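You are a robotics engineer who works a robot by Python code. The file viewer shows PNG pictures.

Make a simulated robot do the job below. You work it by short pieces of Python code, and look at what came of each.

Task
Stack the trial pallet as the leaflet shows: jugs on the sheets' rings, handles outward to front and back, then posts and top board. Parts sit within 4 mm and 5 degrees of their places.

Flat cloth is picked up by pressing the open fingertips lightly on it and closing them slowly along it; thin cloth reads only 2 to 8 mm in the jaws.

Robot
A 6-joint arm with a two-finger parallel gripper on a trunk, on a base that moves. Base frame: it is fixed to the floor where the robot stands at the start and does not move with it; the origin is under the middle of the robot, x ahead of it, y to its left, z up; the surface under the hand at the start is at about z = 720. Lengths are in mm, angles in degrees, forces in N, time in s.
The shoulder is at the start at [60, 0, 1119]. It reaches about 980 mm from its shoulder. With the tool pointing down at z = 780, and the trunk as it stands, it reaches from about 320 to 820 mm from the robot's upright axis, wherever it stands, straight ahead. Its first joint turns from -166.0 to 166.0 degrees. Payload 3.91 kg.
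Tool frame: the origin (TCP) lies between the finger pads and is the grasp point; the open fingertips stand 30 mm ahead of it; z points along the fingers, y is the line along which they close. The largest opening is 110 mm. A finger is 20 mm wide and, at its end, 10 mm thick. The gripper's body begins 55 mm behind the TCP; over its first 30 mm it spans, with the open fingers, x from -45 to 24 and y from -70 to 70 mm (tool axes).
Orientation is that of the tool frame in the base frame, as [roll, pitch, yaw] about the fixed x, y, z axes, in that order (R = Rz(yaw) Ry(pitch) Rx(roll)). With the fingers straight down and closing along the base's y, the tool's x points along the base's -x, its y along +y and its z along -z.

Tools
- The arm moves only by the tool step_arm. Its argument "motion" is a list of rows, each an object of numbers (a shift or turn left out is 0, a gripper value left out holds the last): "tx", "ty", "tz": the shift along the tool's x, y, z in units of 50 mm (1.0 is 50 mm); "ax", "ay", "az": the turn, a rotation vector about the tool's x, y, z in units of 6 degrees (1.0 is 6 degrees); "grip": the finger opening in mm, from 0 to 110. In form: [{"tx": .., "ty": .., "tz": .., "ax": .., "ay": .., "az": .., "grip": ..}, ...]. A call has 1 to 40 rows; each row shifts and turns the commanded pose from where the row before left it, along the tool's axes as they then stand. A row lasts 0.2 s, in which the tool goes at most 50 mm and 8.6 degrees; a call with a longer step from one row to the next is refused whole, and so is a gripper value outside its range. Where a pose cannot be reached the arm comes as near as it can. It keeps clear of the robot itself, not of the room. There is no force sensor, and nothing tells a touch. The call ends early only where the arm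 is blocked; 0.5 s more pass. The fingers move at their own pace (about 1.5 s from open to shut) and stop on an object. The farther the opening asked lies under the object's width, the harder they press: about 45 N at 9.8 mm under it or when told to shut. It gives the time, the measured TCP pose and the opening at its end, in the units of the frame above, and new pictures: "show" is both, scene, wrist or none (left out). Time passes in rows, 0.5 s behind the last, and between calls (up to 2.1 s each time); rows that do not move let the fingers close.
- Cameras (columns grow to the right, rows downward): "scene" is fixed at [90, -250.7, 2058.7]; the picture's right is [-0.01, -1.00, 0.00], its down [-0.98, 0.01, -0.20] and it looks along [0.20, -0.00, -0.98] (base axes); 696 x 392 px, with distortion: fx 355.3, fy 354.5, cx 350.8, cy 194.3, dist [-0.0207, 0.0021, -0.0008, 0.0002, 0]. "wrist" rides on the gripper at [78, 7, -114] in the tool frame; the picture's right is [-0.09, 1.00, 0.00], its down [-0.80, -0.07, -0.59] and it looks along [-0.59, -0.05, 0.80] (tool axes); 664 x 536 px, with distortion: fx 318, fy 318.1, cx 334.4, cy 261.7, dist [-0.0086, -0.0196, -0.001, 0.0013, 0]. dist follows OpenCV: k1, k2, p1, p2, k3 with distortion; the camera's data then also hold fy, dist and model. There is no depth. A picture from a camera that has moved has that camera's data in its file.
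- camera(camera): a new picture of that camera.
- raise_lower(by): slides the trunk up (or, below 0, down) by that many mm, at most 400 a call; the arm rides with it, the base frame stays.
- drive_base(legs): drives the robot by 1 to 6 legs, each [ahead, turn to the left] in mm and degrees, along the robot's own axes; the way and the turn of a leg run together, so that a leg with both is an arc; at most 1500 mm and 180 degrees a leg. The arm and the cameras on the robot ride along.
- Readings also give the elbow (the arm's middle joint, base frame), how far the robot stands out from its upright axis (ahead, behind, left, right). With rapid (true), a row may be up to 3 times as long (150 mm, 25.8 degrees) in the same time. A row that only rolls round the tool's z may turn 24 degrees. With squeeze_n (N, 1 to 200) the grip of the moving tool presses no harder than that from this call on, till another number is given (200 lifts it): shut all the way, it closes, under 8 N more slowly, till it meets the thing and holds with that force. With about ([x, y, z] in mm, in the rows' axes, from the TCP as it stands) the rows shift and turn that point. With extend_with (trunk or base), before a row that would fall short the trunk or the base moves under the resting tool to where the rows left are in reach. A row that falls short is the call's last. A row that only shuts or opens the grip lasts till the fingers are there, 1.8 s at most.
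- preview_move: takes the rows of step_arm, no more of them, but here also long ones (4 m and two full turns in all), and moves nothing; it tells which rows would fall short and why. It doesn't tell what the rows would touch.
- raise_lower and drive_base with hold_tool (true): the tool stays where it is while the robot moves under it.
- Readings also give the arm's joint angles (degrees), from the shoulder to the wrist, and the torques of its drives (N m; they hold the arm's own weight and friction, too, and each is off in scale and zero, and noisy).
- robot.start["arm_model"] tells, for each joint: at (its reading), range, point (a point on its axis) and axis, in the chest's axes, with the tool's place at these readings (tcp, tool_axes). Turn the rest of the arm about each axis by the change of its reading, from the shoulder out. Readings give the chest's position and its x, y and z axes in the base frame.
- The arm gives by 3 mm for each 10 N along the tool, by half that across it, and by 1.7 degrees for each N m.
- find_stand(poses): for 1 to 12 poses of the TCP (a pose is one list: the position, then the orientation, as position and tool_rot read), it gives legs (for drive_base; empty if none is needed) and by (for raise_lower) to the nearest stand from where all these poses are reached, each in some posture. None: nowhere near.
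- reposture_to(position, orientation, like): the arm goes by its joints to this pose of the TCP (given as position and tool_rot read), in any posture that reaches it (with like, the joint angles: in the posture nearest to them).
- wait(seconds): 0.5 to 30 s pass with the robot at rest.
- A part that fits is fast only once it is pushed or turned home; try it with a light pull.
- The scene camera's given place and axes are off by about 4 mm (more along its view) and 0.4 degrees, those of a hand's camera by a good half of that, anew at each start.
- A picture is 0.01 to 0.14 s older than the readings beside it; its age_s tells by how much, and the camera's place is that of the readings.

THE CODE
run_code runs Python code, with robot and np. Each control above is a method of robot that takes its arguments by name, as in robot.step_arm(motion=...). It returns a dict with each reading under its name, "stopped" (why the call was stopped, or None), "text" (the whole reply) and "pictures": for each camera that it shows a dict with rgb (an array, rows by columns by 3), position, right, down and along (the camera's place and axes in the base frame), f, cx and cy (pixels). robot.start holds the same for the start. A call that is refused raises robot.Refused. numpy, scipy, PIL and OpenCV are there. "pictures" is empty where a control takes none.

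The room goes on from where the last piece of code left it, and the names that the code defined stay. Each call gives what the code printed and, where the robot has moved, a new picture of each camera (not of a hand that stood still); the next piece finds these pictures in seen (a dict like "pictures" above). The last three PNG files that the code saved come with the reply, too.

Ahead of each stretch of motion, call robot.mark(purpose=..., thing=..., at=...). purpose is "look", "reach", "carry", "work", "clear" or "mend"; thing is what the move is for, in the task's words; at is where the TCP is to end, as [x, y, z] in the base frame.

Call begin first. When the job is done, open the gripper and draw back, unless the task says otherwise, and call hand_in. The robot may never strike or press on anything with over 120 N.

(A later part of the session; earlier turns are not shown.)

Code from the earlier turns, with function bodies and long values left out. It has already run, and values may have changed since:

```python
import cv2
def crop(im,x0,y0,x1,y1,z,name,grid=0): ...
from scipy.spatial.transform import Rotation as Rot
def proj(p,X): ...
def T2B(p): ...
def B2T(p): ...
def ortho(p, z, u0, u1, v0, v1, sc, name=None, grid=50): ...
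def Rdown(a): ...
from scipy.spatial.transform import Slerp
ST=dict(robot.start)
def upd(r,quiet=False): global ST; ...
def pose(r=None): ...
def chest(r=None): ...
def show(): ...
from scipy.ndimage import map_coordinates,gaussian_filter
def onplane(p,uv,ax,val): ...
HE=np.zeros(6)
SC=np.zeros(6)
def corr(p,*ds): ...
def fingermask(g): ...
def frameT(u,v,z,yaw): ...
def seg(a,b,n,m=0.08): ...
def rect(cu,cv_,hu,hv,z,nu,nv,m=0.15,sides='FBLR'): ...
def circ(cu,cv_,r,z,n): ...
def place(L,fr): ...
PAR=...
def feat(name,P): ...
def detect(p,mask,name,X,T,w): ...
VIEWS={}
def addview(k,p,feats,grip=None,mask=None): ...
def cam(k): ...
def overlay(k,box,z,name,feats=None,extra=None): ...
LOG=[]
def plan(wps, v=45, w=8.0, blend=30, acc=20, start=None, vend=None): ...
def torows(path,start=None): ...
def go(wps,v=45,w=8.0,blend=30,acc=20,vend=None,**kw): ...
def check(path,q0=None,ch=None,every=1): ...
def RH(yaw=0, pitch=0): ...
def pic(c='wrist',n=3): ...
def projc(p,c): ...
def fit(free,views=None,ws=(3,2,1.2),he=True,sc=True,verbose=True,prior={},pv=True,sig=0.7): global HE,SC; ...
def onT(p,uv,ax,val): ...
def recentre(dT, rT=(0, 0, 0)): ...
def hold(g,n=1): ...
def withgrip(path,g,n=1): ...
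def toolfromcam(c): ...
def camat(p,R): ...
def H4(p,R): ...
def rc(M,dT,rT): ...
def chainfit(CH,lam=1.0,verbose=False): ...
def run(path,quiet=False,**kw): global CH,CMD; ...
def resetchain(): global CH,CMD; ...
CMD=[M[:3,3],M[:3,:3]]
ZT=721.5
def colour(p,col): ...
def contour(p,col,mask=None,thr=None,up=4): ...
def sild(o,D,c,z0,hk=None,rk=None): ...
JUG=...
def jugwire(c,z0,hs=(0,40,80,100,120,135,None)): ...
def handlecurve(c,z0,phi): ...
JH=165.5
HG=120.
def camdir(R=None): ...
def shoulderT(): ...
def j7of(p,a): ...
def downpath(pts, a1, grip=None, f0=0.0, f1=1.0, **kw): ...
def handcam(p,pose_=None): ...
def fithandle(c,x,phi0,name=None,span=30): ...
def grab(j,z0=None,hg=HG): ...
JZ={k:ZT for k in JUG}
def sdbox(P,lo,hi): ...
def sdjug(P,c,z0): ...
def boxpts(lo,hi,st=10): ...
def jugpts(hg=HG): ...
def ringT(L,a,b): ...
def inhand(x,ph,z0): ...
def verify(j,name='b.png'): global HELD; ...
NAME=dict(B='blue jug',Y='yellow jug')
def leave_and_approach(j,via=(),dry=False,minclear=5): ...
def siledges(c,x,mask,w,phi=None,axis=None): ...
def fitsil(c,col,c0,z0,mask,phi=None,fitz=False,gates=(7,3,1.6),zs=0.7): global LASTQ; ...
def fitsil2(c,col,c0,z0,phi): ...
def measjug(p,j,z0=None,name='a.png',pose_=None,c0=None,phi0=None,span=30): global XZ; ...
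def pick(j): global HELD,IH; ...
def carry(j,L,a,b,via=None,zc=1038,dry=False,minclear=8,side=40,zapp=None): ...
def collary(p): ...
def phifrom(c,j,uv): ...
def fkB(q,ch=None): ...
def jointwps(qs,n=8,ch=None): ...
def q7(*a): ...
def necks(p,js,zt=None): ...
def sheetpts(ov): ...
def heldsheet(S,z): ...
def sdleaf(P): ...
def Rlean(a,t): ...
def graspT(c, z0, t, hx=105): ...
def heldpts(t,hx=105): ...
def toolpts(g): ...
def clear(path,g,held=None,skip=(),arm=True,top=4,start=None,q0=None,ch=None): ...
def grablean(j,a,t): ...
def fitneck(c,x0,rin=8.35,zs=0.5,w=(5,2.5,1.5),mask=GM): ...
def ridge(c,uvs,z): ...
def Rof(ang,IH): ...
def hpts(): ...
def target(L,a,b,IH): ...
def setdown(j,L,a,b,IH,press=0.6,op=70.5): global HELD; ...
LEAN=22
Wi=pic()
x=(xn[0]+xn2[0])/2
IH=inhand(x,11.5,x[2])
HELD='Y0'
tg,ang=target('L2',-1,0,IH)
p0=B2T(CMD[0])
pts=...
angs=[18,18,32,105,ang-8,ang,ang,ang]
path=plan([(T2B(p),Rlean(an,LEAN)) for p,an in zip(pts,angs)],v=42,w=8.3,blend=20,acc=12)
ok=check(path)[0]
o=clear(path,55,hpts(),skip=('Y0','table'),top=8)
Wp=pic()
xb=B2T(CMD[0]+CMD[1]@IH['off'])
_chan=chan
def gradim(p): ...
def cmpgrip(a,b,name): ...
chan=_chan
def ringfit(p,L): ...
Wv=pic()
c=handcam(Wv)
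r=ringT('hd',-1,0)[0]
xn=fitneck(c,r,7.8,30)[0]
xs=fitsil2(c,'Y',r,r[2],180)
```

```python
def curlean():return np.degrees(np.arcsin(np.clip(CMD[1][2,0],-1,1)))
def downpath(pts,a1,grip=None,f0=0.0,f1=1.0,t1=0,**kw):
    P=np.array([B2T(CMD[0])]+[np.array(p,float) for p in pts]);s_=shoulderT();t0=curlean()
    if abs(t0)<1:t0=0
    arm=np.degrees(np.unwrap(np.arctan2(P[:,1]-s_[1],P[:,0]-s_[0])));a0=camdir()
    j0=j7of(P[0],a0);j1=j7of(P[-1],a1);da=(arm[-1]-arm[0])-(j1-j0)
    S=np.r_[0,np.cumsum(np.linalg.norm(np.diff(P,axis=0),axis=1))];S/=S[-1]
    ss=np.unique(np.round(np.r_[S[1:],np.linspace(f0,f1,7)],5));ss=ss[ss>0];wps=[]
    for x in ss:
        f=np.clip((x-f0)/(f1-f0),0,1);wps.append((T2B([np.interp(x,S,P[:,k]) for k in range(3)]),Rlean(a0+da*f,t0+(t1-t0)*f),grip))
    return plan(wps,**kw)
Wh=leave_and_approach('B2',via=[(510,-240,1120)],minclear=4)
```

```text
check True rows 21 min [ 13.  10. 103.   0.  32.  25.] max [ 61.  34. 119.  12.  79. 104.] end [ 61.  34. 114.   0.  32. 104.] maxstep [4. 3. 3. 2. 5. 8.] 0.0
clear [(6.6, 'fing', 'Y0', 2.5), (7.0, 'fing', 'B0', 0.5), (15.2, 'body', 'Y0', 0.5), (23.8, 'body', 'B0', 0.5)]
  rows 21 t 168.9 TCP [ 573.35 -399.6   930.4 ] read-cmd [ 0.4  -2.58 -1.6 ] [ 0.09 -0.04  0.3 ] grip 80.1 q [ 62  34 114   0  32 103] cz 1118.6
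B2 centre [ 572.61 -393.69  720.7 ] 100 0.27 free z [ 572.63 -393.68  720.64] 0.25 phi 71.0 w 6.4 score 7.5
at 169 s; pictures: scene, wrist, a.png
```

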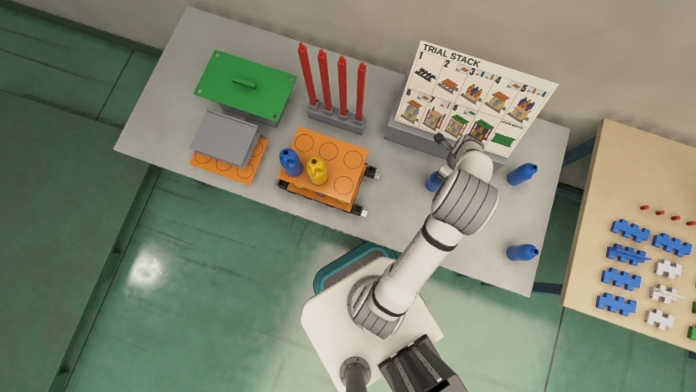

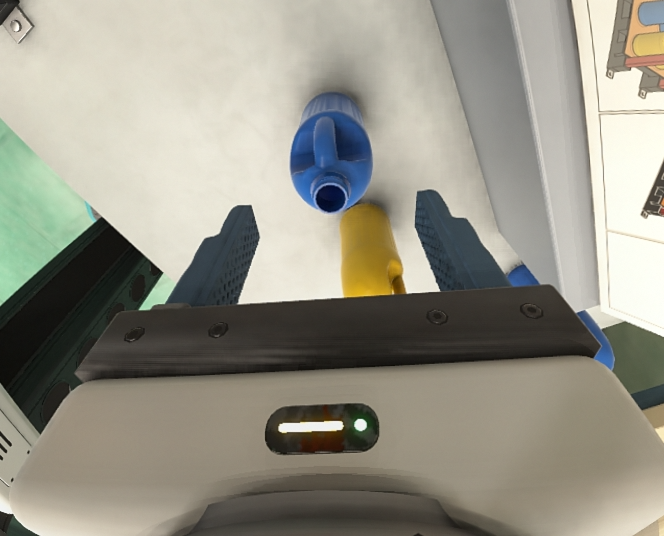

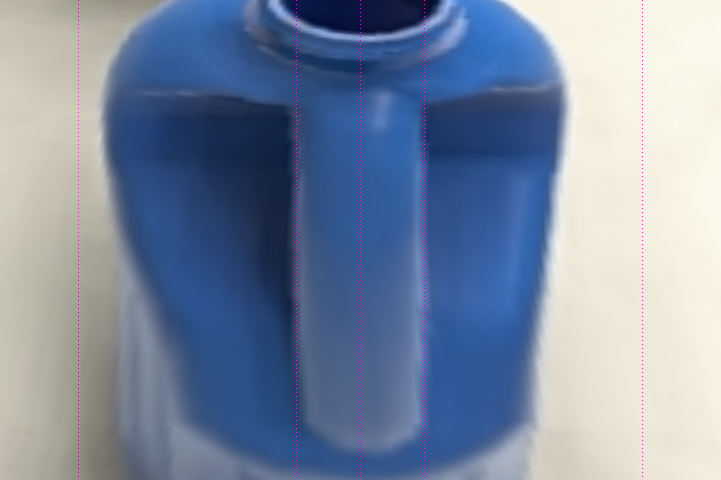

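```python
def blendjug(j,k=0.6):
    JUG[j][:2]+=k*B2T(pose()[0]-CMD[0])[:2]
blendjug('B2')
pick('B2')
Wp=carry('B2','L2',-1,-1,via=[(500,-270,1095)],zc=1030,side=50,zapp=1125)
```

```text
rows 7 t 172.4 TCP [ 573.62 -396.31  841.9 ] read-cmd [ 0.85 -1.32  0.4 ] [ 0.06 -0.13 -0.  ] grip 54.3 q [ 61  45 113   0  22  98] cz 1118.6
B2 centre [ 573.03 -394.89  720.7 ] 94 0.16 free z [ 573.05 -394.88  720.72] 0.17 phi 70.75 w 6.2 score 8.4
{'off': array([  0.31,  -0.08, 120.86]), 'dphi': np.float64(-0.2546145116915568)}
check True rows 21 min [ 16.  -0. 113.  -0.  23.  27.] max [ 61.  44. 128.  -0.  53.  99.] end [ 16.   8. 128.  -0.  44.  34.] maxstep [6. 4. 2. 0. 4. 8.] 0.0
clear [(11.1, 'held', 'L2', 21.0), (15.6, 'fing', 'Y0', 21.0), (22.2, 'held', 'Y4', 21.0), (27.0, 'body', 'Y0', 21.0)]
  rows 21 t 177.0 TCP [ 407.5   -97.69 1067.9 ] read-cmd [-0.06 -0.92  0.33] [-0.    0.1   0.13] grip 53.9 q [ 16   8 128   0  45  34] cz 1118.6
hdu=453.23(0.17) hdv=-9.37(0.21) hdz=936.64(0.56) hdyaw=0.27(0.10)
[('tmp', 'ringhd', 32, 0.08)]
bottom [407.21 -97.   946.83] seen [407.09 -96.92 946.83] 89 0.18 ring [407.62 -95.58 936.64] dphi now -0.26
at 177 s; pictures: scene, wrist, c.png
```

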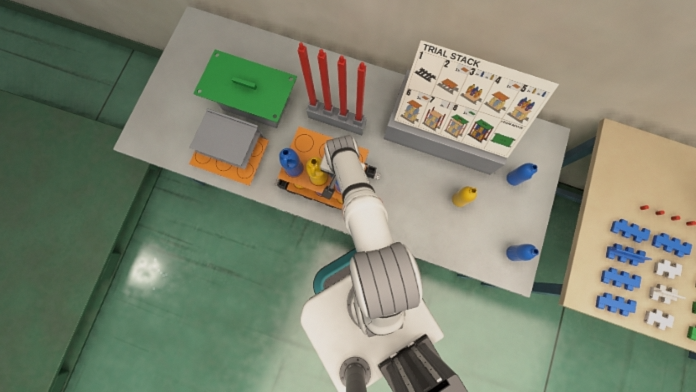

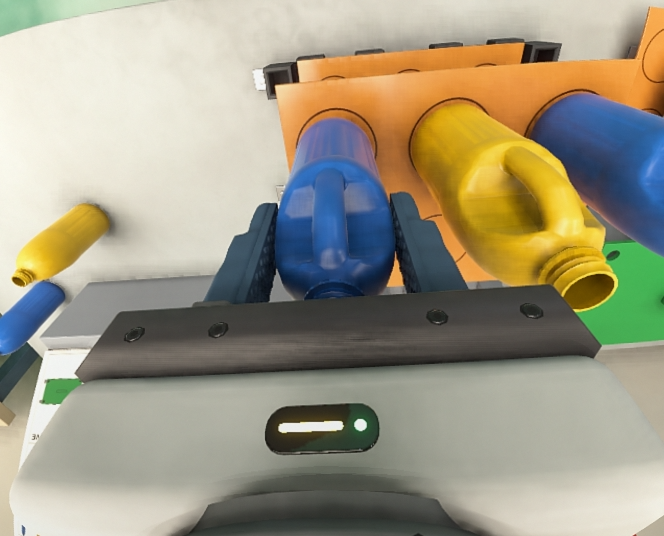

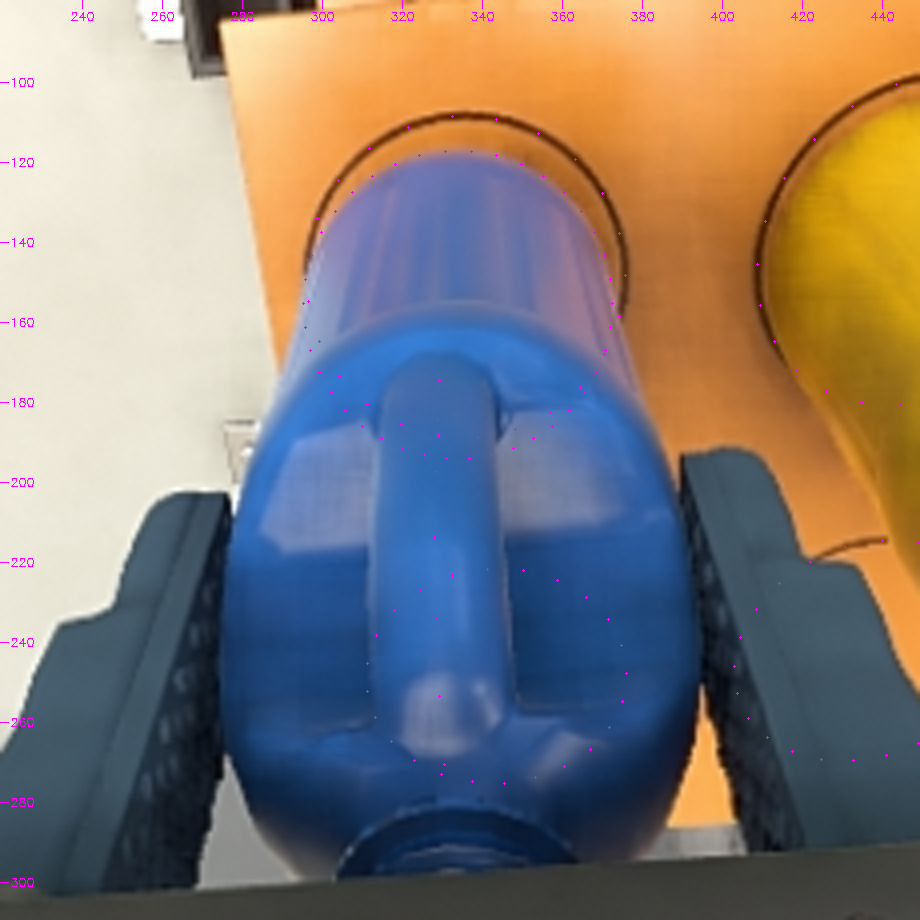

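```python
setdown('B2','L2',-1,-1,IH)
Wv=verify('B2')
JUG['B4']=np.array([703.5,-689.,-105.])
Wh=leave_and_approach('B4',via=[(520,-400,1110),(620,-640,1010)],minclear=4)
```

```text
correction [ -0.01   0.93 -10.19] -0.04
  rows 4 t 178.3 TCP [ 406.49  -95.82 1056.3 ] read-cmd [-1.05  0.18 -0.6 ] [-0.1   0.1   0.15] grip 70.0 q [ 16   9 128   0  43  34] cz 1118.6
hdu=453.63(0.16) hdv=-9.17(0.17) hdz=937.28(0.51) hdyaw=0.26(0.09)
[('tmp', 'ringhd', 36, 0.07)]
B2 off ring [-0.84 -0.78] 108 0.2 handle 0.74
check True rows 21 min [  16.   -0.   56.   -0.   45. -107.] max [ 83.  62. 128.  -0.  63.  34.] end [  83.   62.   56.   -0.   63. -107.] maxstep [ 7.  6.  9.  0.  7. 11.] 0.0
clear [(6.4, 'fing', 'B2', 0.5), (6.4, 'fing', 'Y0', 0.5), (14.1, 'body', 'B2', 0.5), (22.9, 'body', 'Y0', 0.5)]
  rows 21 t 183.0 TCP [ 701.84 -690.17  933.5 ] read-cmd [-1.66 -1.17  1.5 ] [ 0.07 -0.12 -0.1 ] grip 80.2 q [  83   62   56    0   62 -107] cz 1118.6
B4 centre [ 704.13 -689.95  720.7 ] 103 0.23 free z [ 704.15 -689.98  720.9 ] 0.2 phi -78.5 w 6.8 score 5.0
at 183 s; pictures: scene, wrist, b.png, a.png
```

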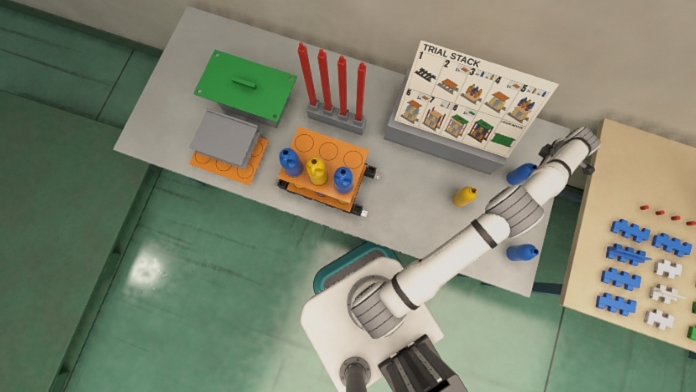

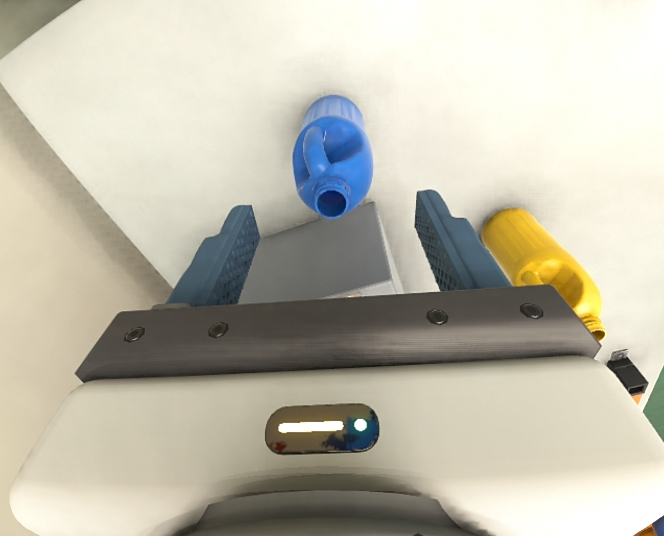

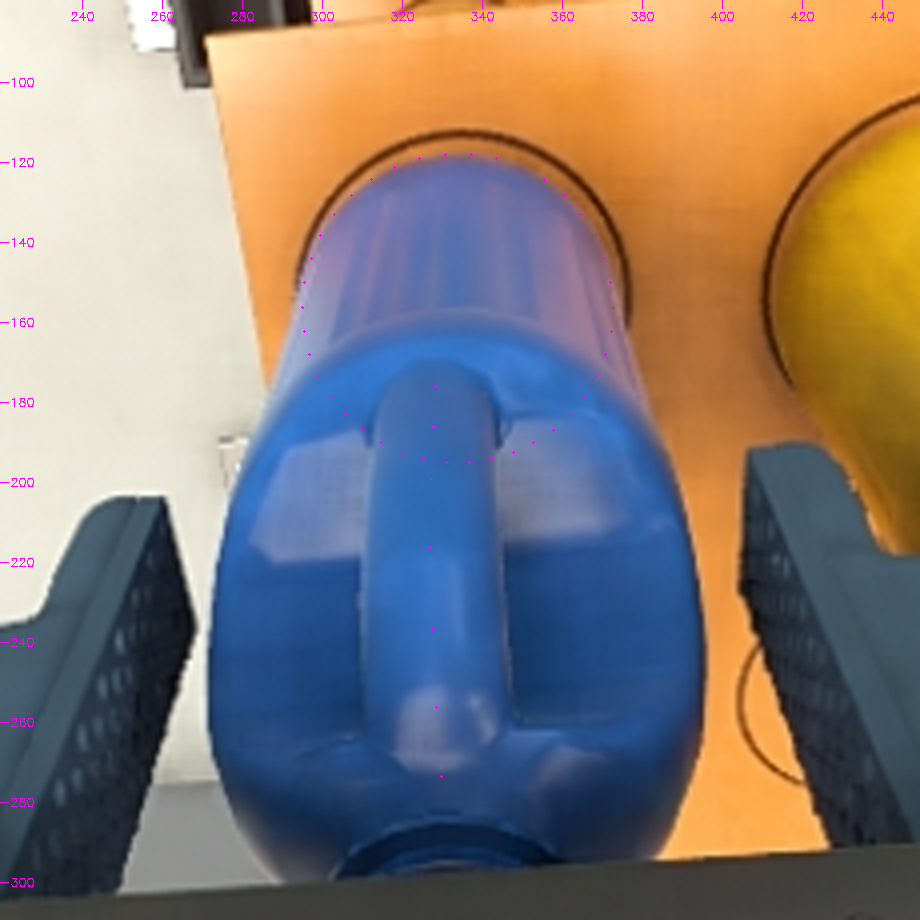

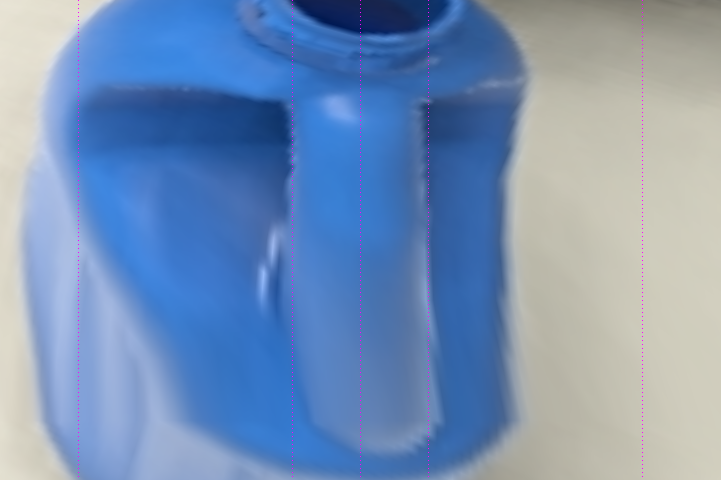

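```python
def grab(j,z0=None,hg=HG):
    z0=ZT if z0 is None else z0;c=JUG[j];R=Rdown(c[2]);Rm=Slerp([0,1],Rot.from_matrix([CMD[1],R]))(0.3).as_matrix()
    path=plan([(T2B([c[0],c[1],z0+JH+25]),Rm),(T2B([c[0],c[1],z0+hg+15]),R),(T2B([c[0],c[1],z0+hg]),R)],v=30,acc=12,blend=8)
    assert check(path)[0]
    run(withgrip(path,0),squeeze_n=20)
JUG['B4'][2]=-80.5;blendjug('B4')
phifrom(handcam(Wh),'Y1',(545,283))
pick('B4')
Wp=carry('B4','L2',1,1,via=[(560,-450,1070),(505,-230,1120),(500,-100,1125)],zc=1030,side=45,zapp=1125)
```

```text
Y1 [(0.4, -54), (1.0, -56), (1.3, -52), (2.0, -58), (2.3, -50), (3.1, -60)]
check True rows 6 min [  83.   62.   54.   -0.   56. -132.] max [  83.   70.   56.   -0.   62. -109.] end [  83.   70.   54.   -0.   56. -132.] maxstep [0. 2. 1. 0. 2. 7.] 0.0
  rows 7 t 186.7 TCP [ 703.19 -690.95  841.6 ] read-cmd [-0.31 -0.52  0.1 ] [-0.21  0.07  0.1 ] grip 54.4 q [  83   70   54    0   56 -132] cz 1118.6
B4 centre [ 703.45 -688.45  720.7 ] 86 0.19 free z [ 703.5  -688.67  721.78] 0.16 phi -80.0 w 6.2 score 7.3
{'off': array([ -2.04,  -0.42, 120.39]), 'dphi': np.float64(0.49533481290905)}
check True rows 27 min [   7.    8.   54.   -0.   51. -152.] max [  83.   69.  117.   -0.   67. -132.] end [   7.   30.   94.   -0.   56. -136.] maxstep [ 6.  6. 10.  0.  4.  4.] 0.0
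clear [(10.6, 'held', 'L2', 27.0), (20.9, 'held', 'Y3', 27.0), (36.8, 'body', 'leaf', 0.5), (37.2, 'held', 'B2', 20.0)]
  rows 27 t 192.5 TCP [ 499.     75.51 1068.1 ] read-cmd [-1.33  0.27  0.99] [-0.1   0.   -0.02] grip 53.7 q [   7   29   95    0   56 -136] cz 1118.6
hdu=455.15(0.12) hdv=-9.89(0.15) hdz=936.91(0.29) hdyaw=0.48(0.07)
[('tmp', 'ringhd', 77, 0.06)]
bottom [497.98  75.68 946.95] seen [499.48  75.32 946.95] 86 0.21 ring [500.43  76.5  936.91] dphi now -1.52
Traceback (most recent call last):
  File "code77", line 10, in <module>
    Wp=carry('B4','L2',1,1,via=[(560,-450,1070),(505,-230,1120),(500,-100,1125)],zc=1030,side=45,zapp=1125)
  File "code40", line 31, in carry
    assert np.linalg.norm((x-xb)[:2])<(1.5 if j[0]=='B' else 2.5)
           ^^^^^^^^^^^^^^^^^^^^^^^^^^^^^^^^^^^^^^^^^^^^^^^^^^^^^^
AssertionError
at 192 s; pictures: scene, wrist, c.png
```

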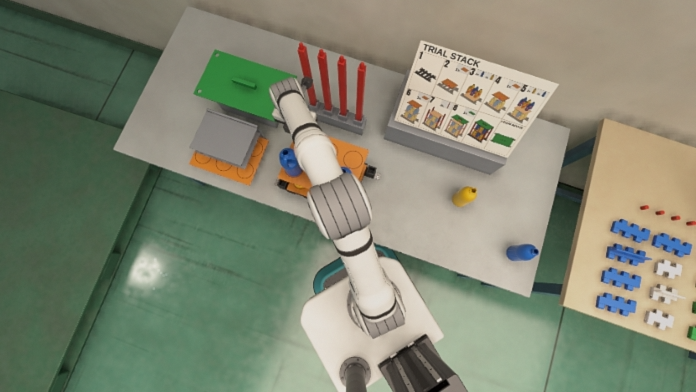

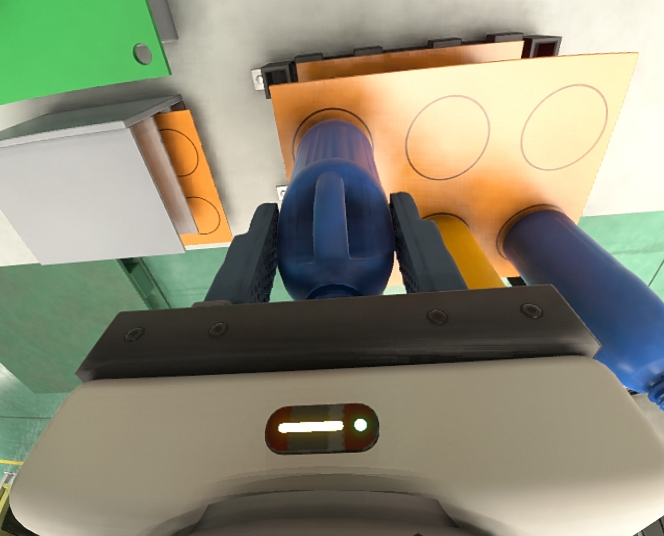

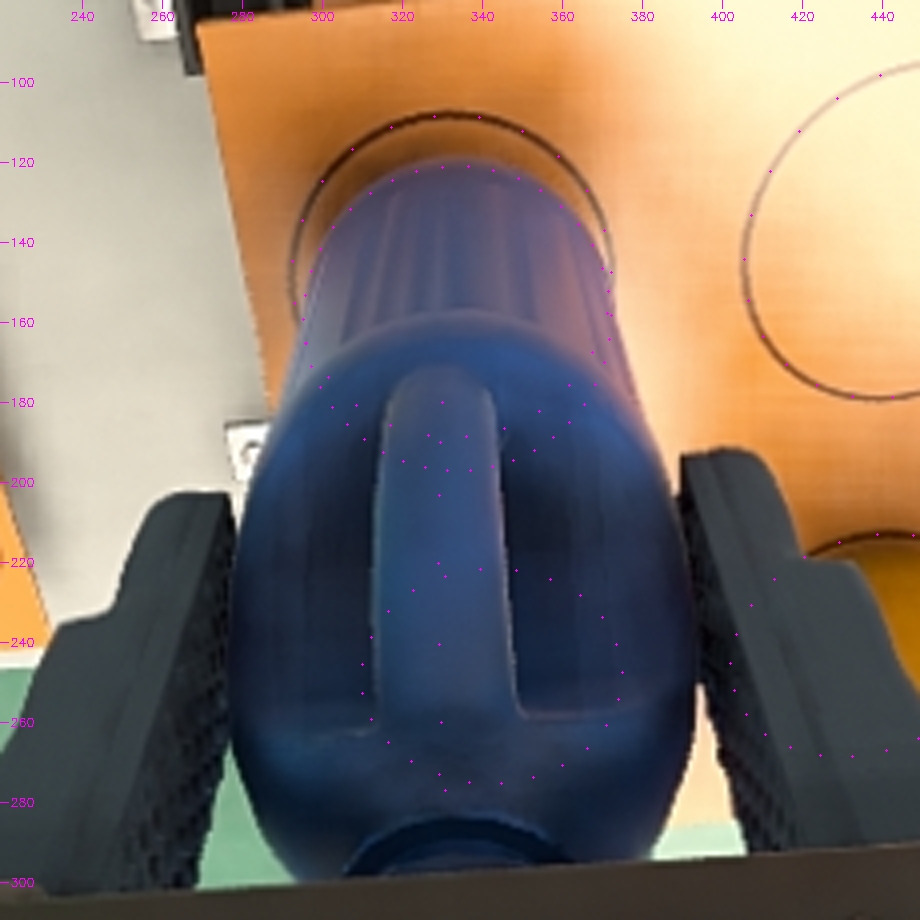

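```python
Wp=pic();c=handcam(Wp);xb=B2T(CMD[0]+CMD[1]@IH['off']);x,n,e=fitsil2(c,'B',xb+[1.4,-0.3,0],xb[2],0);ph=fithandle(c,x,0,'a.png',10);print(x,n,e,ph)
IH=inhand(x,ph[0],x[2]);print(IH)
ringfit(Wp,'L2')
setdown('B4','L2',1,1,IH)
Wv=verify('B4')
```

```text
[499.44  75.31 946.95] 86 0.22109974011937084 (np.float64(-1.0), np.float64(6.000000000000001), np.float64(8.664934842035313))
{'off': array([ -0.58,  -0.05, 120.39]), 'dphi': np.float64(-0.8416264681859502)}
hdu=455.15(0.12) hdv=-9.88(0.15) hdz=936.91(0.29) hdyaw=0.48(0.07)
[('tmp', 'ringhd', 77, 0.06)]
correction [  0.53   0.77 -10.05] 1.51
  rows 4 t 193.5 TCP [ 499.7   76.2 1056.9] read-cmd [-0.83  0.19  0.2 ] [-0.1  -0.   -0.15] grip 70.8 q [   7   30   95    0   55 -137] cz 1118.5
hdu=454.69(0.12) hdv=-9.74(0.14) hdz=937.47(0.26) hdyaw=0.57(0.07)
[('tmp', 'ringhd', 77, 0.06)]
B4 off ring [-0.2  -0.94] 118 0.17 handle 1.18
at 194 s; pictures: scene, wrist, a.png, b.png
```

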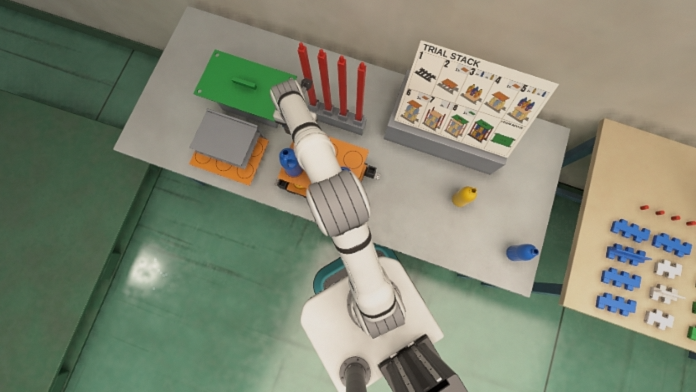

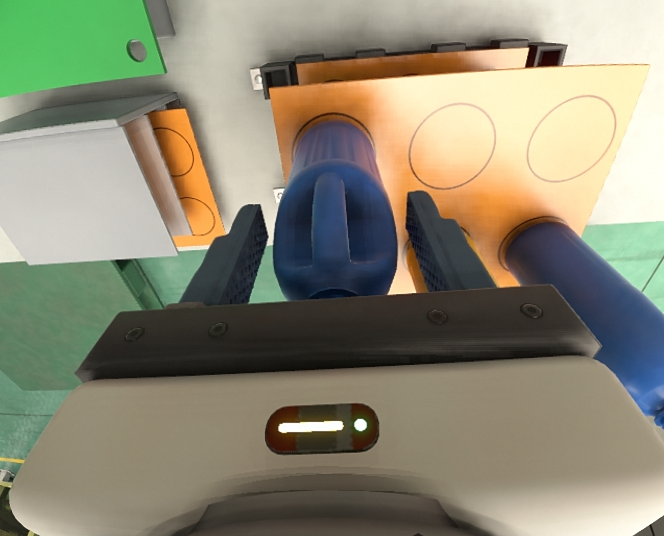

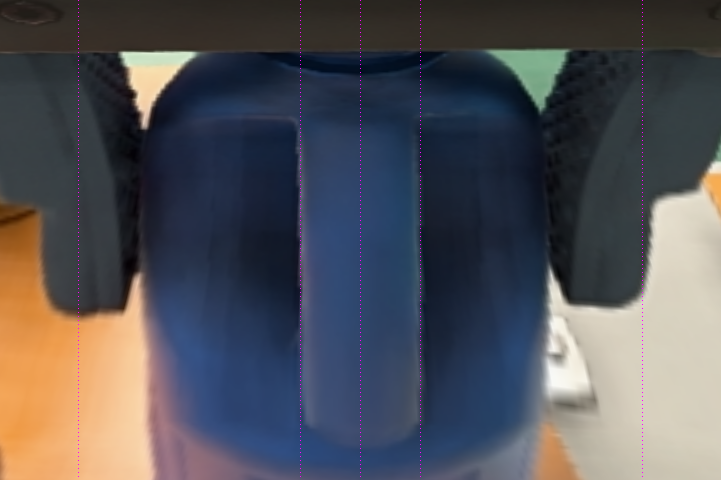

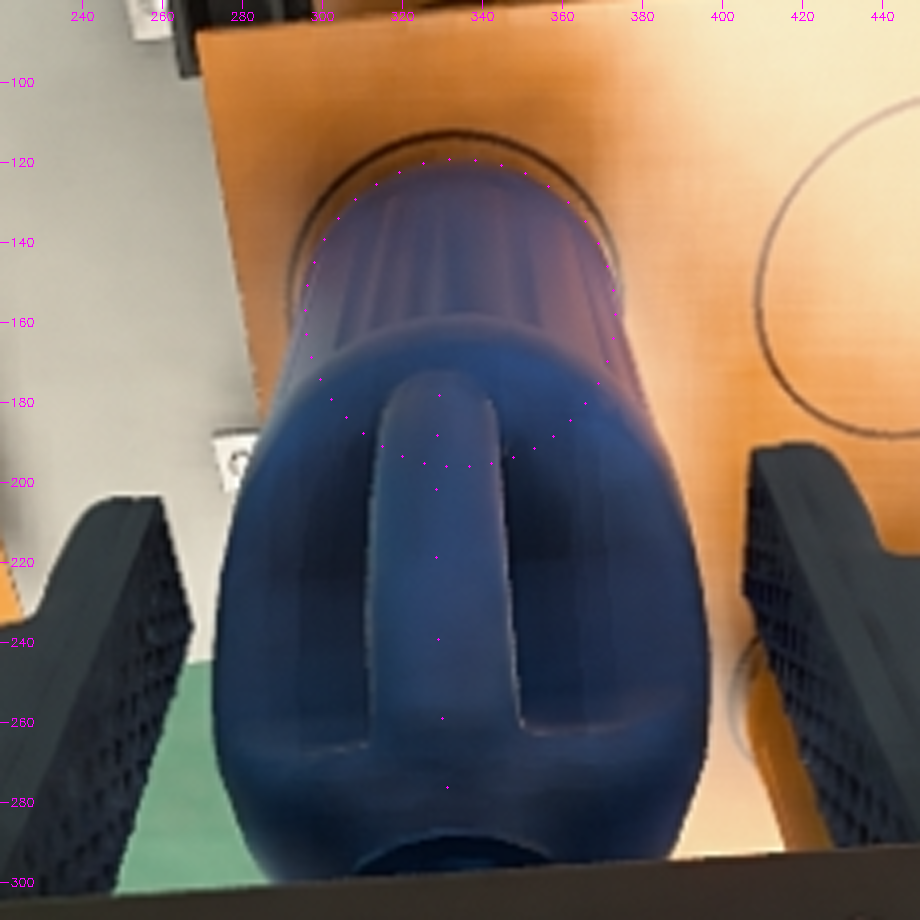

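```python
JUG['Y1'][2]=-42
Wh=leave_and_approach('Y1',via=[(510,-190,1150)],minclear=4)
```

```text
check True rows 20 min [   7.    8.   90.   -0.   34. -162.] max [  75.   35.  119.    0.   66. -138.] end [  75.   35.  111.   -0.   34. -162.] maxstep [5. 4. 5. 0. 5. 2.] 0.0
clear [(7.3, 'fing', 'B4', 0.5), (13.8, 'body', 'B4', 0.5), (28.7, 'fing', 'Y1', 19.0), (40.2, 'body', 'B0', 0.5)]
  rows 20 t 198.0 TCP [ 550.64 -513.46  930.6 ] read-cmd [-0.62 -1.68 -1.4 ] [ 0.21  0.08 -0.1 ] grip 80.2 q [  75   35  111    0   34 -162] cz 1118.6
Y1 centre [ 554.59 -511.78  720.7 ] 108 0.3 free z [ 554.78 -512.18  722.04] 0.32 phi -37.0 w 6.4 score 6.9
at 198 s; pictures: scene, wrist, a.png
```

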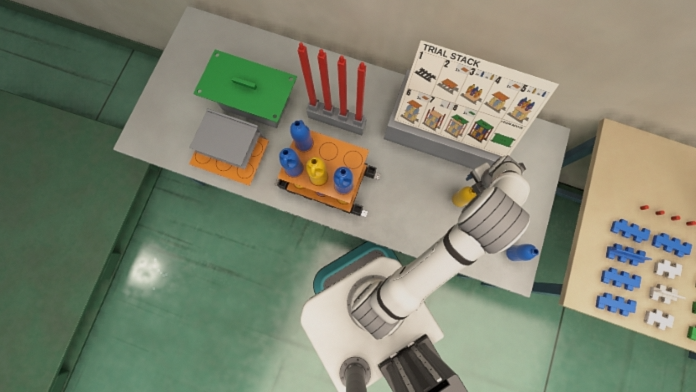

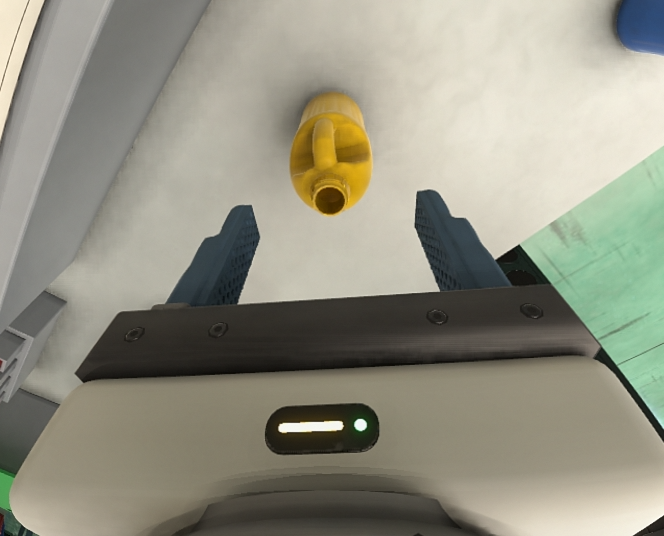

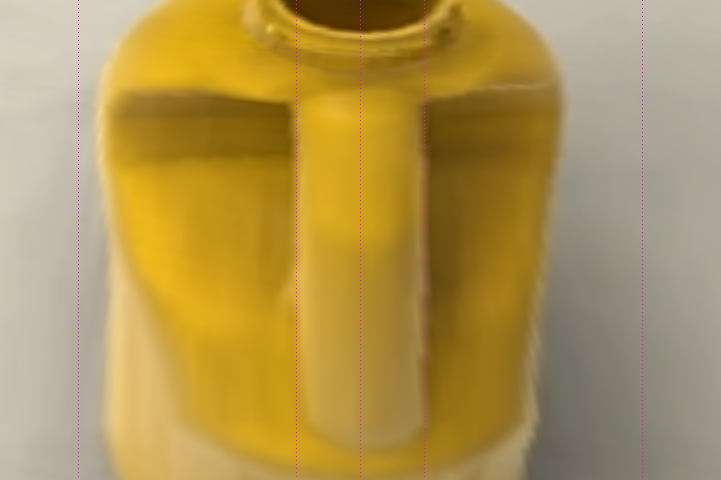

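```python
JUG['Y1'][2]=-37.7;blendjug('Y1')
pick('Y1')
def carry2(j,L,a,b,via,zc=1030,side=45,zapp=1125,f0=None):
    global IH
    tg,ang=target(L,a,b,IH);p0=B2T(CMD[0]);d=tg[:2]-p0[:2];d/=np.linalg.norm(d)
    pts=[(p0[0],p0[1],zc-60),tuple(np.r_[p0[:2]+d*35,zc])]+list(via)+[(tg[0],tg[1]-side,zapp),(tg[0],tg[1],tg[2]+50),(tg[0],tg[1],tg[2]+9)]
    Ln=np.linalg.norm(np.diff(np.vstack([p0,pts]),axis=0),axis=1).sum()
    path=downpath(pts,ang,None,(f0 or 200)/Ln,1-100/Ln,acc=14,blend=25)
    ok=check(path)[0];o=clear(path,54,jugpts(),skip=(j,'table','pallet'));assert ok and o[0][0]>8
    robot.mark(purpose='carry',thing=NAME[j[0]],at=T2B(tg).tolist())
    run(path);p=pic();ringfit(p,L)
    xb=B2T(CMD[0]+CMD[1]@IH['off']);c=handcam(p);x,n,e=fitsil2(c,j[0],xb,xb[2],ang);xm=(x+xb)/2
    ph=fithandle(c,xm,ang,None,12)[0]
    print('bottom',xb,'seen',x,n,round(e,2),'ring',ringT('hd',a,b)[0],'dphi now',round((ph-camdir()+180)%360-180,2))
    overlay(c,(220,80,450,310),4,'c.png',['ringhd'],np.vstack([jugwire(xb,xb[2],(6,)),handlecurve(xb,xb[2],ph)]))
    IH2=inhand(xm,ph,xm[2]);IH2['dphi']=(IH2['dphi']+IH['dphi'])/2;IH=IH2
    return p
Wp=carry2('Y1','L2',1,0,via=[(505,-260,1110)])
```

```text
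check True rows 6 min [  75.   36.  110.   -0.   24. -166.] max [  75.   46.  111.    0.   33. -162.] end [  75.   46.  110.   -0.   24. -166.] maxstep [0. 3. 0. 0. 3. 1.] 0.0
  rows 7 t 201.5 TCP [ 554.35 -512.83  842.9 ] read-cmd [ 0.03 -0.21  1.4 ] [-0.04  0.28  0.2 ] grip 54.2 q [  75   46  109    0   25 -166] cz 1118.6
Y1 centre [ 553.43 -512.01  720.7 ] 89 0.19 free z [ 553.48 -512.05  720.97] 0.19 phi -36.95 w 6.0 score 9.2
{'off': array([ -1.05,  -0.15, 120.97]), 'dphi': np.float64(0.7236065050369689)}
check True rows 20 min [  14.    8.  104.   -0.   25. -166.] max [  75.   45.  119.   -0.   57. -143.] end [  14.   23.  106.   -0.   52. -143.] maxstep [6. 5. 4. 0. 5. 3.] 0.0
clear [(11.2, 'held', 'L2', 20.0), (15.9, 'fing', 'B4', 19.0), (21.9, 'held', 'B1', 20.0), (27.3, 'body', 'B4', 20.0)]
  rows 20 t 206.0 TCP [ 500.32  -10.79 1069.6 ] read-cmd [ 0.51 -0.3   1.92] [ 0.1  0.1 -0.1] grip 54.0 q [  14   23  106    0   52 -143] cz 1118.6
hdu=453.56(0.13) hdv=-9.33(0.12) hdz=935.75(0.36) hdyaw=0.44(0.07)
[('tmp', 'ringhd', 54, 0.06)]
bottom [498.89 -10.37 947.2 ] seen [499.16 -10.49 947.2 ] 79 0.14 ring [499.56  -8.97 935.75] dphi now 0.26
at 206 s; pictures: scene, wrist, c.png
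```

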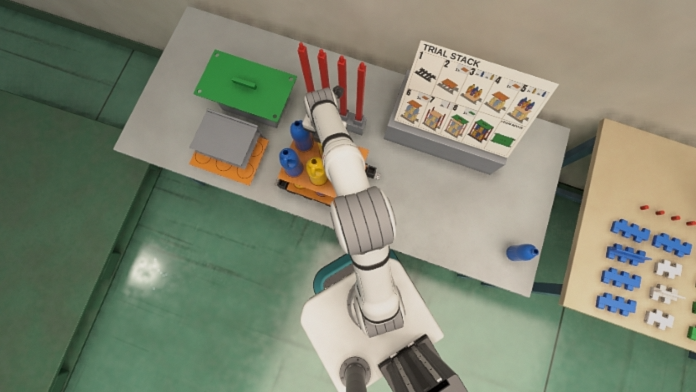

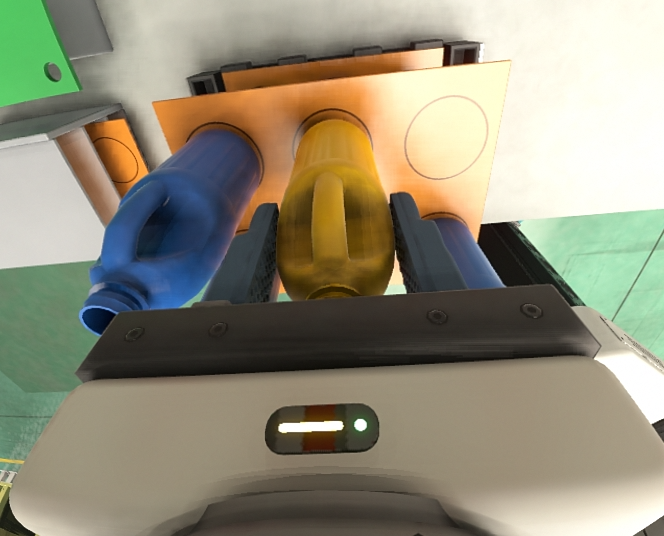

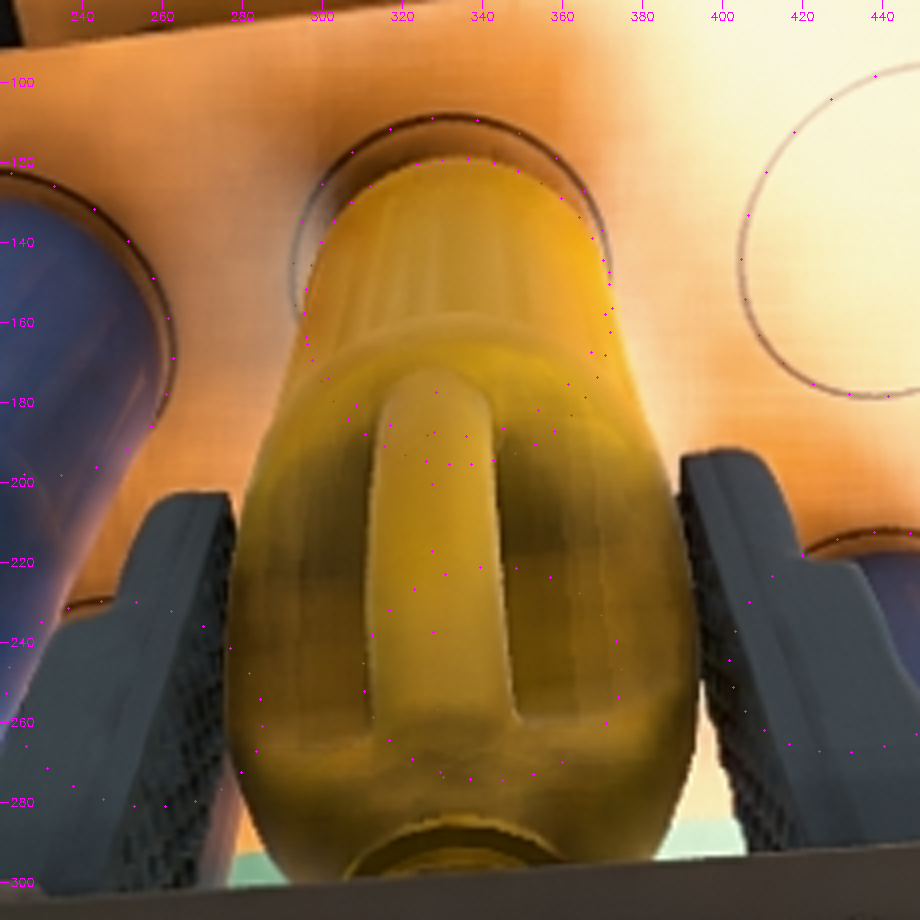

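```python
setdown('Y1','L2',1,0,IH,press=0.1)
Wv=verify('Y1')
Wh=leave_and_approach('B5',via=[(490,-240,1140)],minclear=4)
```

```text
correction [  0.06   1.07 -11.45] 0.4
  rows 4 t 207.3 TCP [ 499.05   -8.81 1056.3 ] read-cmd [-0.98  0.72 -0.32] [-0.1  -0.1   0.02] grip 70.1 q [  14   24  106    0   50 -143] cz 1118.5
hdu=454.42(0.12) hdv=-10.05(0.12) hdz=937.67(0.34) hdyaw=0.43(0.08)
[('tmp', 'ringhd', 49, 0.06)]
Y1 off ring [-0.63  0.79] 114 0.24 handle 0.57
check True rows 23 min [  14.    4.   99.   -0.   39. -157.] max [ 105.   41.  126.   -0.   62. -143.] end [ 105.   41.   99.   -0.   40. -156.] maxstep [6. 4. 5. 0. 5. 2.] 0.0
clear [(6.2, 'fing', 'B4', 0.5), (6.3, 'fing', 'Y1', 0.5), (13.7, 'body', 'Y1', 0.5), (22.6, 'body', 'B4', 0.5)]
  rows 23 t 212.6 TCP [ 426.29 -762.14  931.7 ] read-cmd [ 0.87 -0.76 -0.3 ] [ 0.17  0.14 -0.1 ] grip 80.0 q [ 105   41   98    0   40 -156] cz 1118.6
B5 centre [ 424.43 -762.77  720.7 ] 103 0.3 free z [ 424.49 -763.31  723.71] 0.23 phi -84.25 w 6.2 score 5.9
at 213 s; pictures: scene, wrist, b.png, a.png
```

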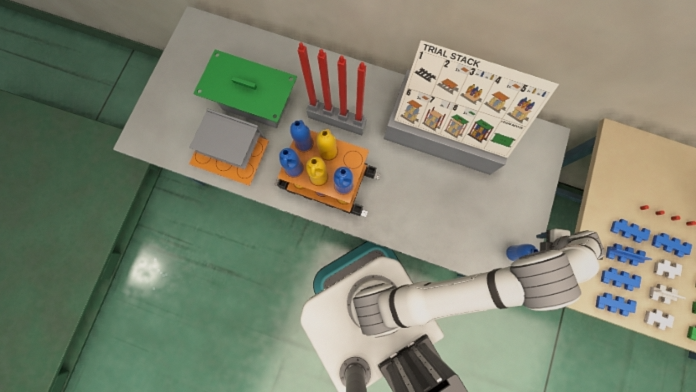

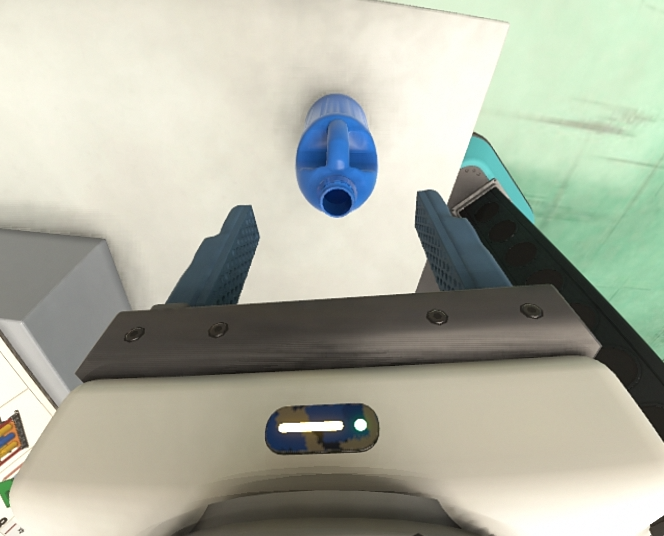

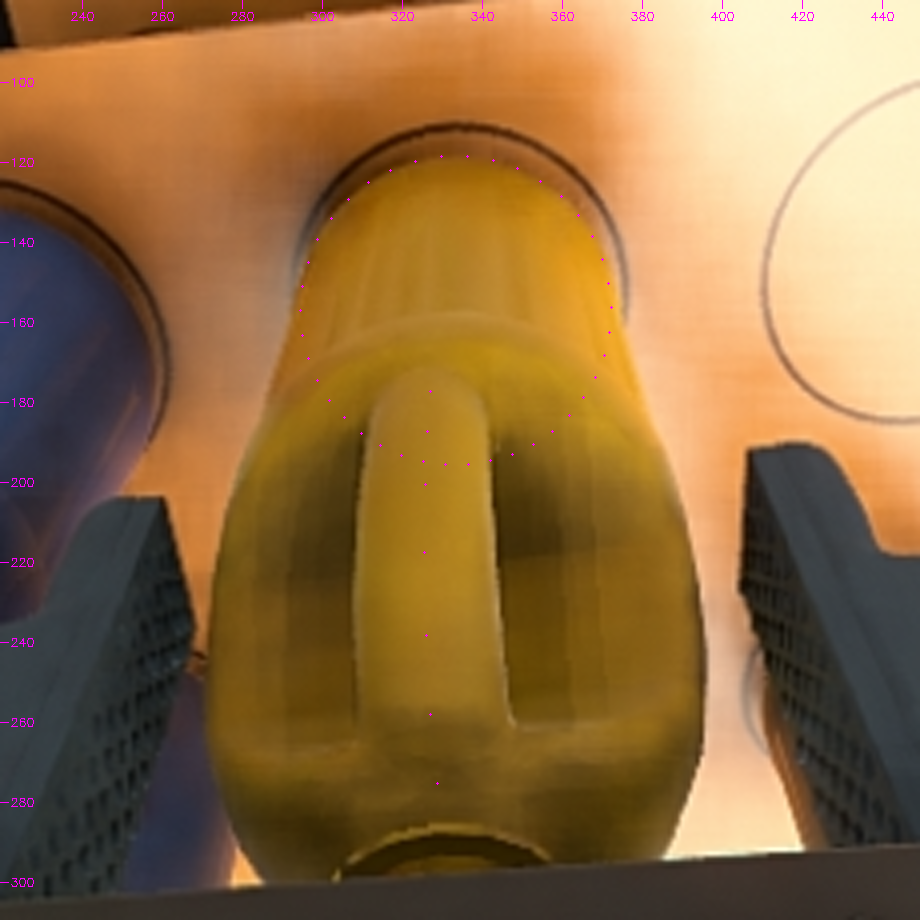

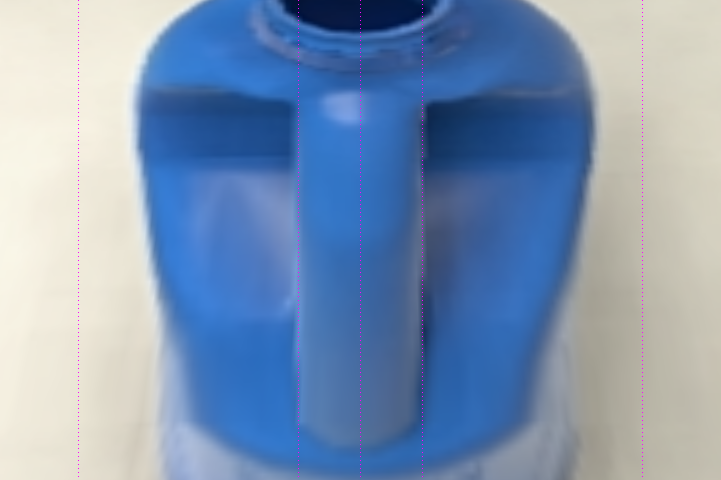

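```python
blendjug('B5')
pick('B5')
Wp=carry2('B5','L2',1,-1,via=[(500,-330,1105)],zc=960,f0=120)
```

```text
check True rows 6 min [ 105.   42.   98.   -0.   32. -155.] max [ 105.   51.   99.   -0.   40. -150.] end [ 105.   51.   98.   -0.   32. -150.] maxstep [0. 3. 0. 0. 2. 2.] 0.0
  rows 7 t 216.4 TCP [ 425.94 -762.91  841.1 ] read-cmd [ 1.16  0.21 -0.4 ] [-0.1  -0.01  0.05] grip 54.2 q [ 105   51   98    0   31 -150] cz 1118.6
B5 centre [ 424.94 -762.27  720.7 ] 88 0.17 free z [ 424.93 -762.27  720.67] 0.18 phi -85.75 w 6.2 score 6.5
{'off': array([ -0.88,   0.14, 120.71]), 'dphi': np.float64(-1.5228499940894835)}
check True rows 22 min [  23.    7.   98.   -0.   32. -160.] max [ 105.   50.  123.   -0.   55. -148.] end [  23.   17.  114.   -0.   48. -154.] maxstep [6. 5. 5. 0. 3. 3.] 0.0
clear [(10.9, 'held', 'L2', 22.0), (15.6, 'fing', 'Y1', 22.0), (21.6, 'held', 'Y2', 22.0), (26.8, 'body', 'Y1', 22.0)]
  rows 22 t 221.2 TCP [ 499.12  -96.32 1066.5 ] read-cmd [-1.01 -0.15 -0.92] [-0.   -0.   -0.14] grip 0.1 q [  23   17  114    0   48 -154] cz 1118.6
hdu=454.41(0.15) hdv=-9.86(0.18) hdz=938.25(0.44) hdyaw=0.55(0.09)
[('tmp', 'ringhd', 40, 0.07)]
bottom [499.07 -96.34 946.55] seen [500.36 -97.21 946.55] 28 0.33 ring [501.22 -95.42 938.25] dphi now -8.5
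at 221 s; pictures: scene, wrist, c.png
```

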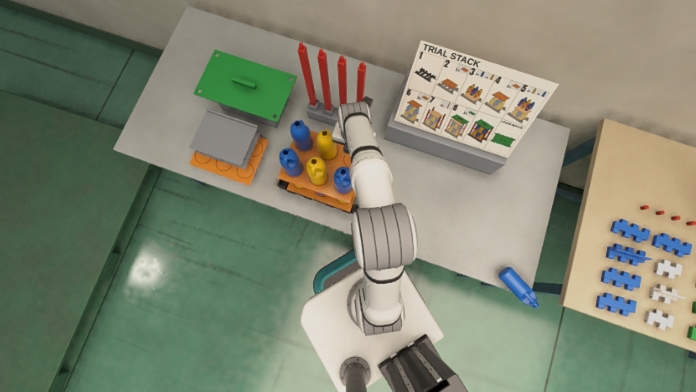

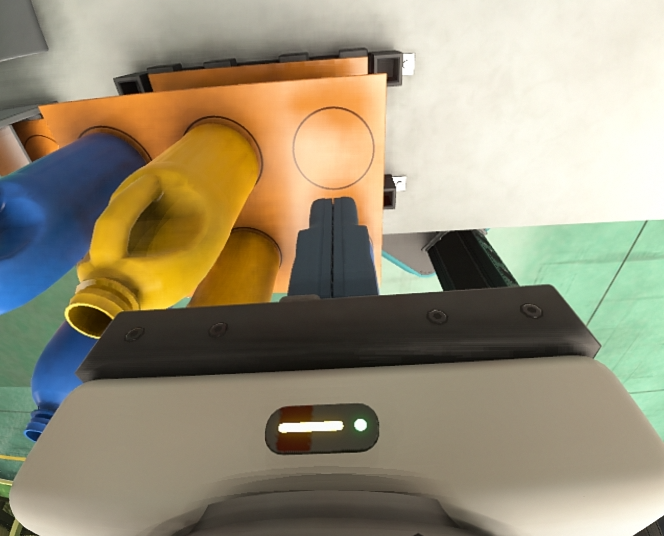

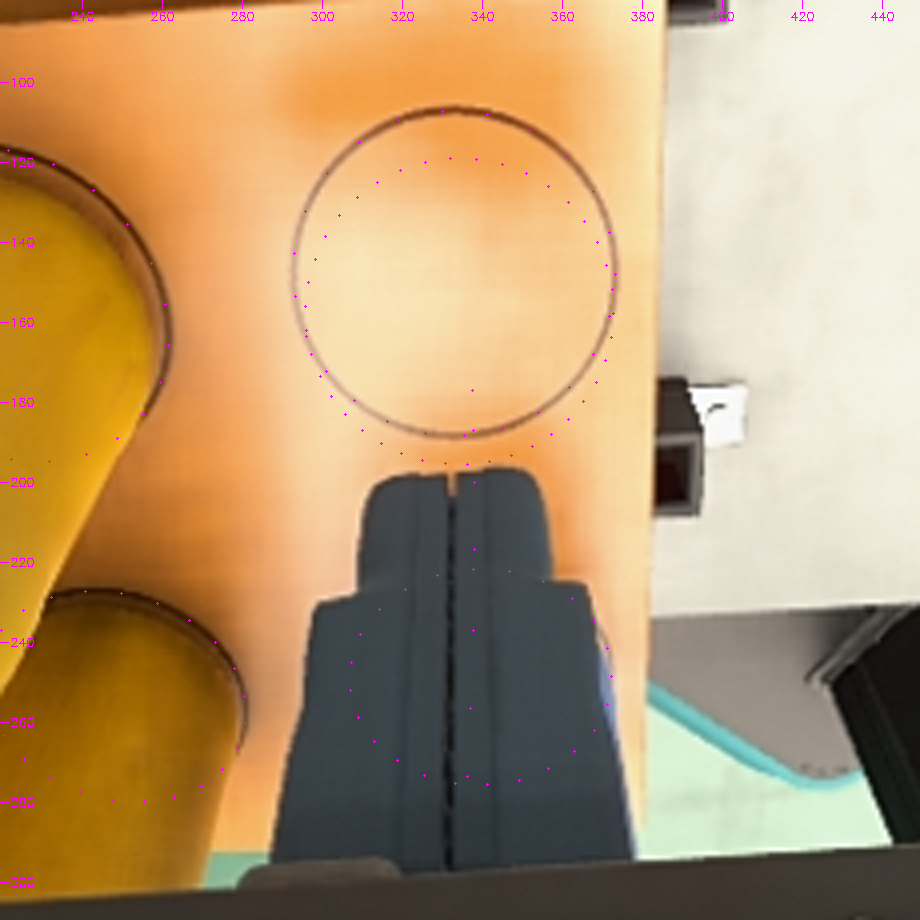

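```python
HELD=None
Sa=pic('scene',8);Sb=pic('scene',8)
print(np.abs(Sa['rgb'][255:320,490:550].astype(int)-Sb['rgb'][255:320,490:550]).mean(),np.abs(Sa['rgb'][100:165,90:150].astype(int)-Sb['rgb'][100:165,90:150]).mean())
Sm=dict(corr(Sa,SC));Sm['rgb']=((Sa['rgb'].astype(float)+Sb['rgb'])/2).round().astype(np.uint8)
crop(Sm,480,245,565,325,13,'a.png',10)
ortho(Sm,ZT+28,130,450,-920,-600,3.5,'b.png',20)
print(LOG[-1][5]['text'])
```

```text
0.29367521367521365 0.30786324786324787
time_s: 221.2
position: [434.7, -263.5, 1066.5]
tool_rot: [180.0, 0.0, -18.6]
grip_width: 0.1
joint angles: [22.8, 17.3, 0.0, 114.5, -0.2, 48.3, -153.6]
joint torques: [0.02, -15.57, 0.18, -7.41, 0.09, -0.12, -0.14]
elbow: [135.7, -303.9, 1486.9]
joints allow a turn about the tool's z of: [320.0, -10.0]
trunk travel left (down, up): [-544.0, 66.0]
robot x, y, heading: [-66.4, -351.0, 30.3]
stands out: [549.0, 260.0, 263.0, 266.0]
chest position: [-68.9, -353.8, 1118.6]
chest axes: [[0.8625, 0.506, -0.0001], [-0.506, 0.8625, 0.0], [0.0, 0.0, 1.0]]
at 221 s; pictures: a.png, b.png
```

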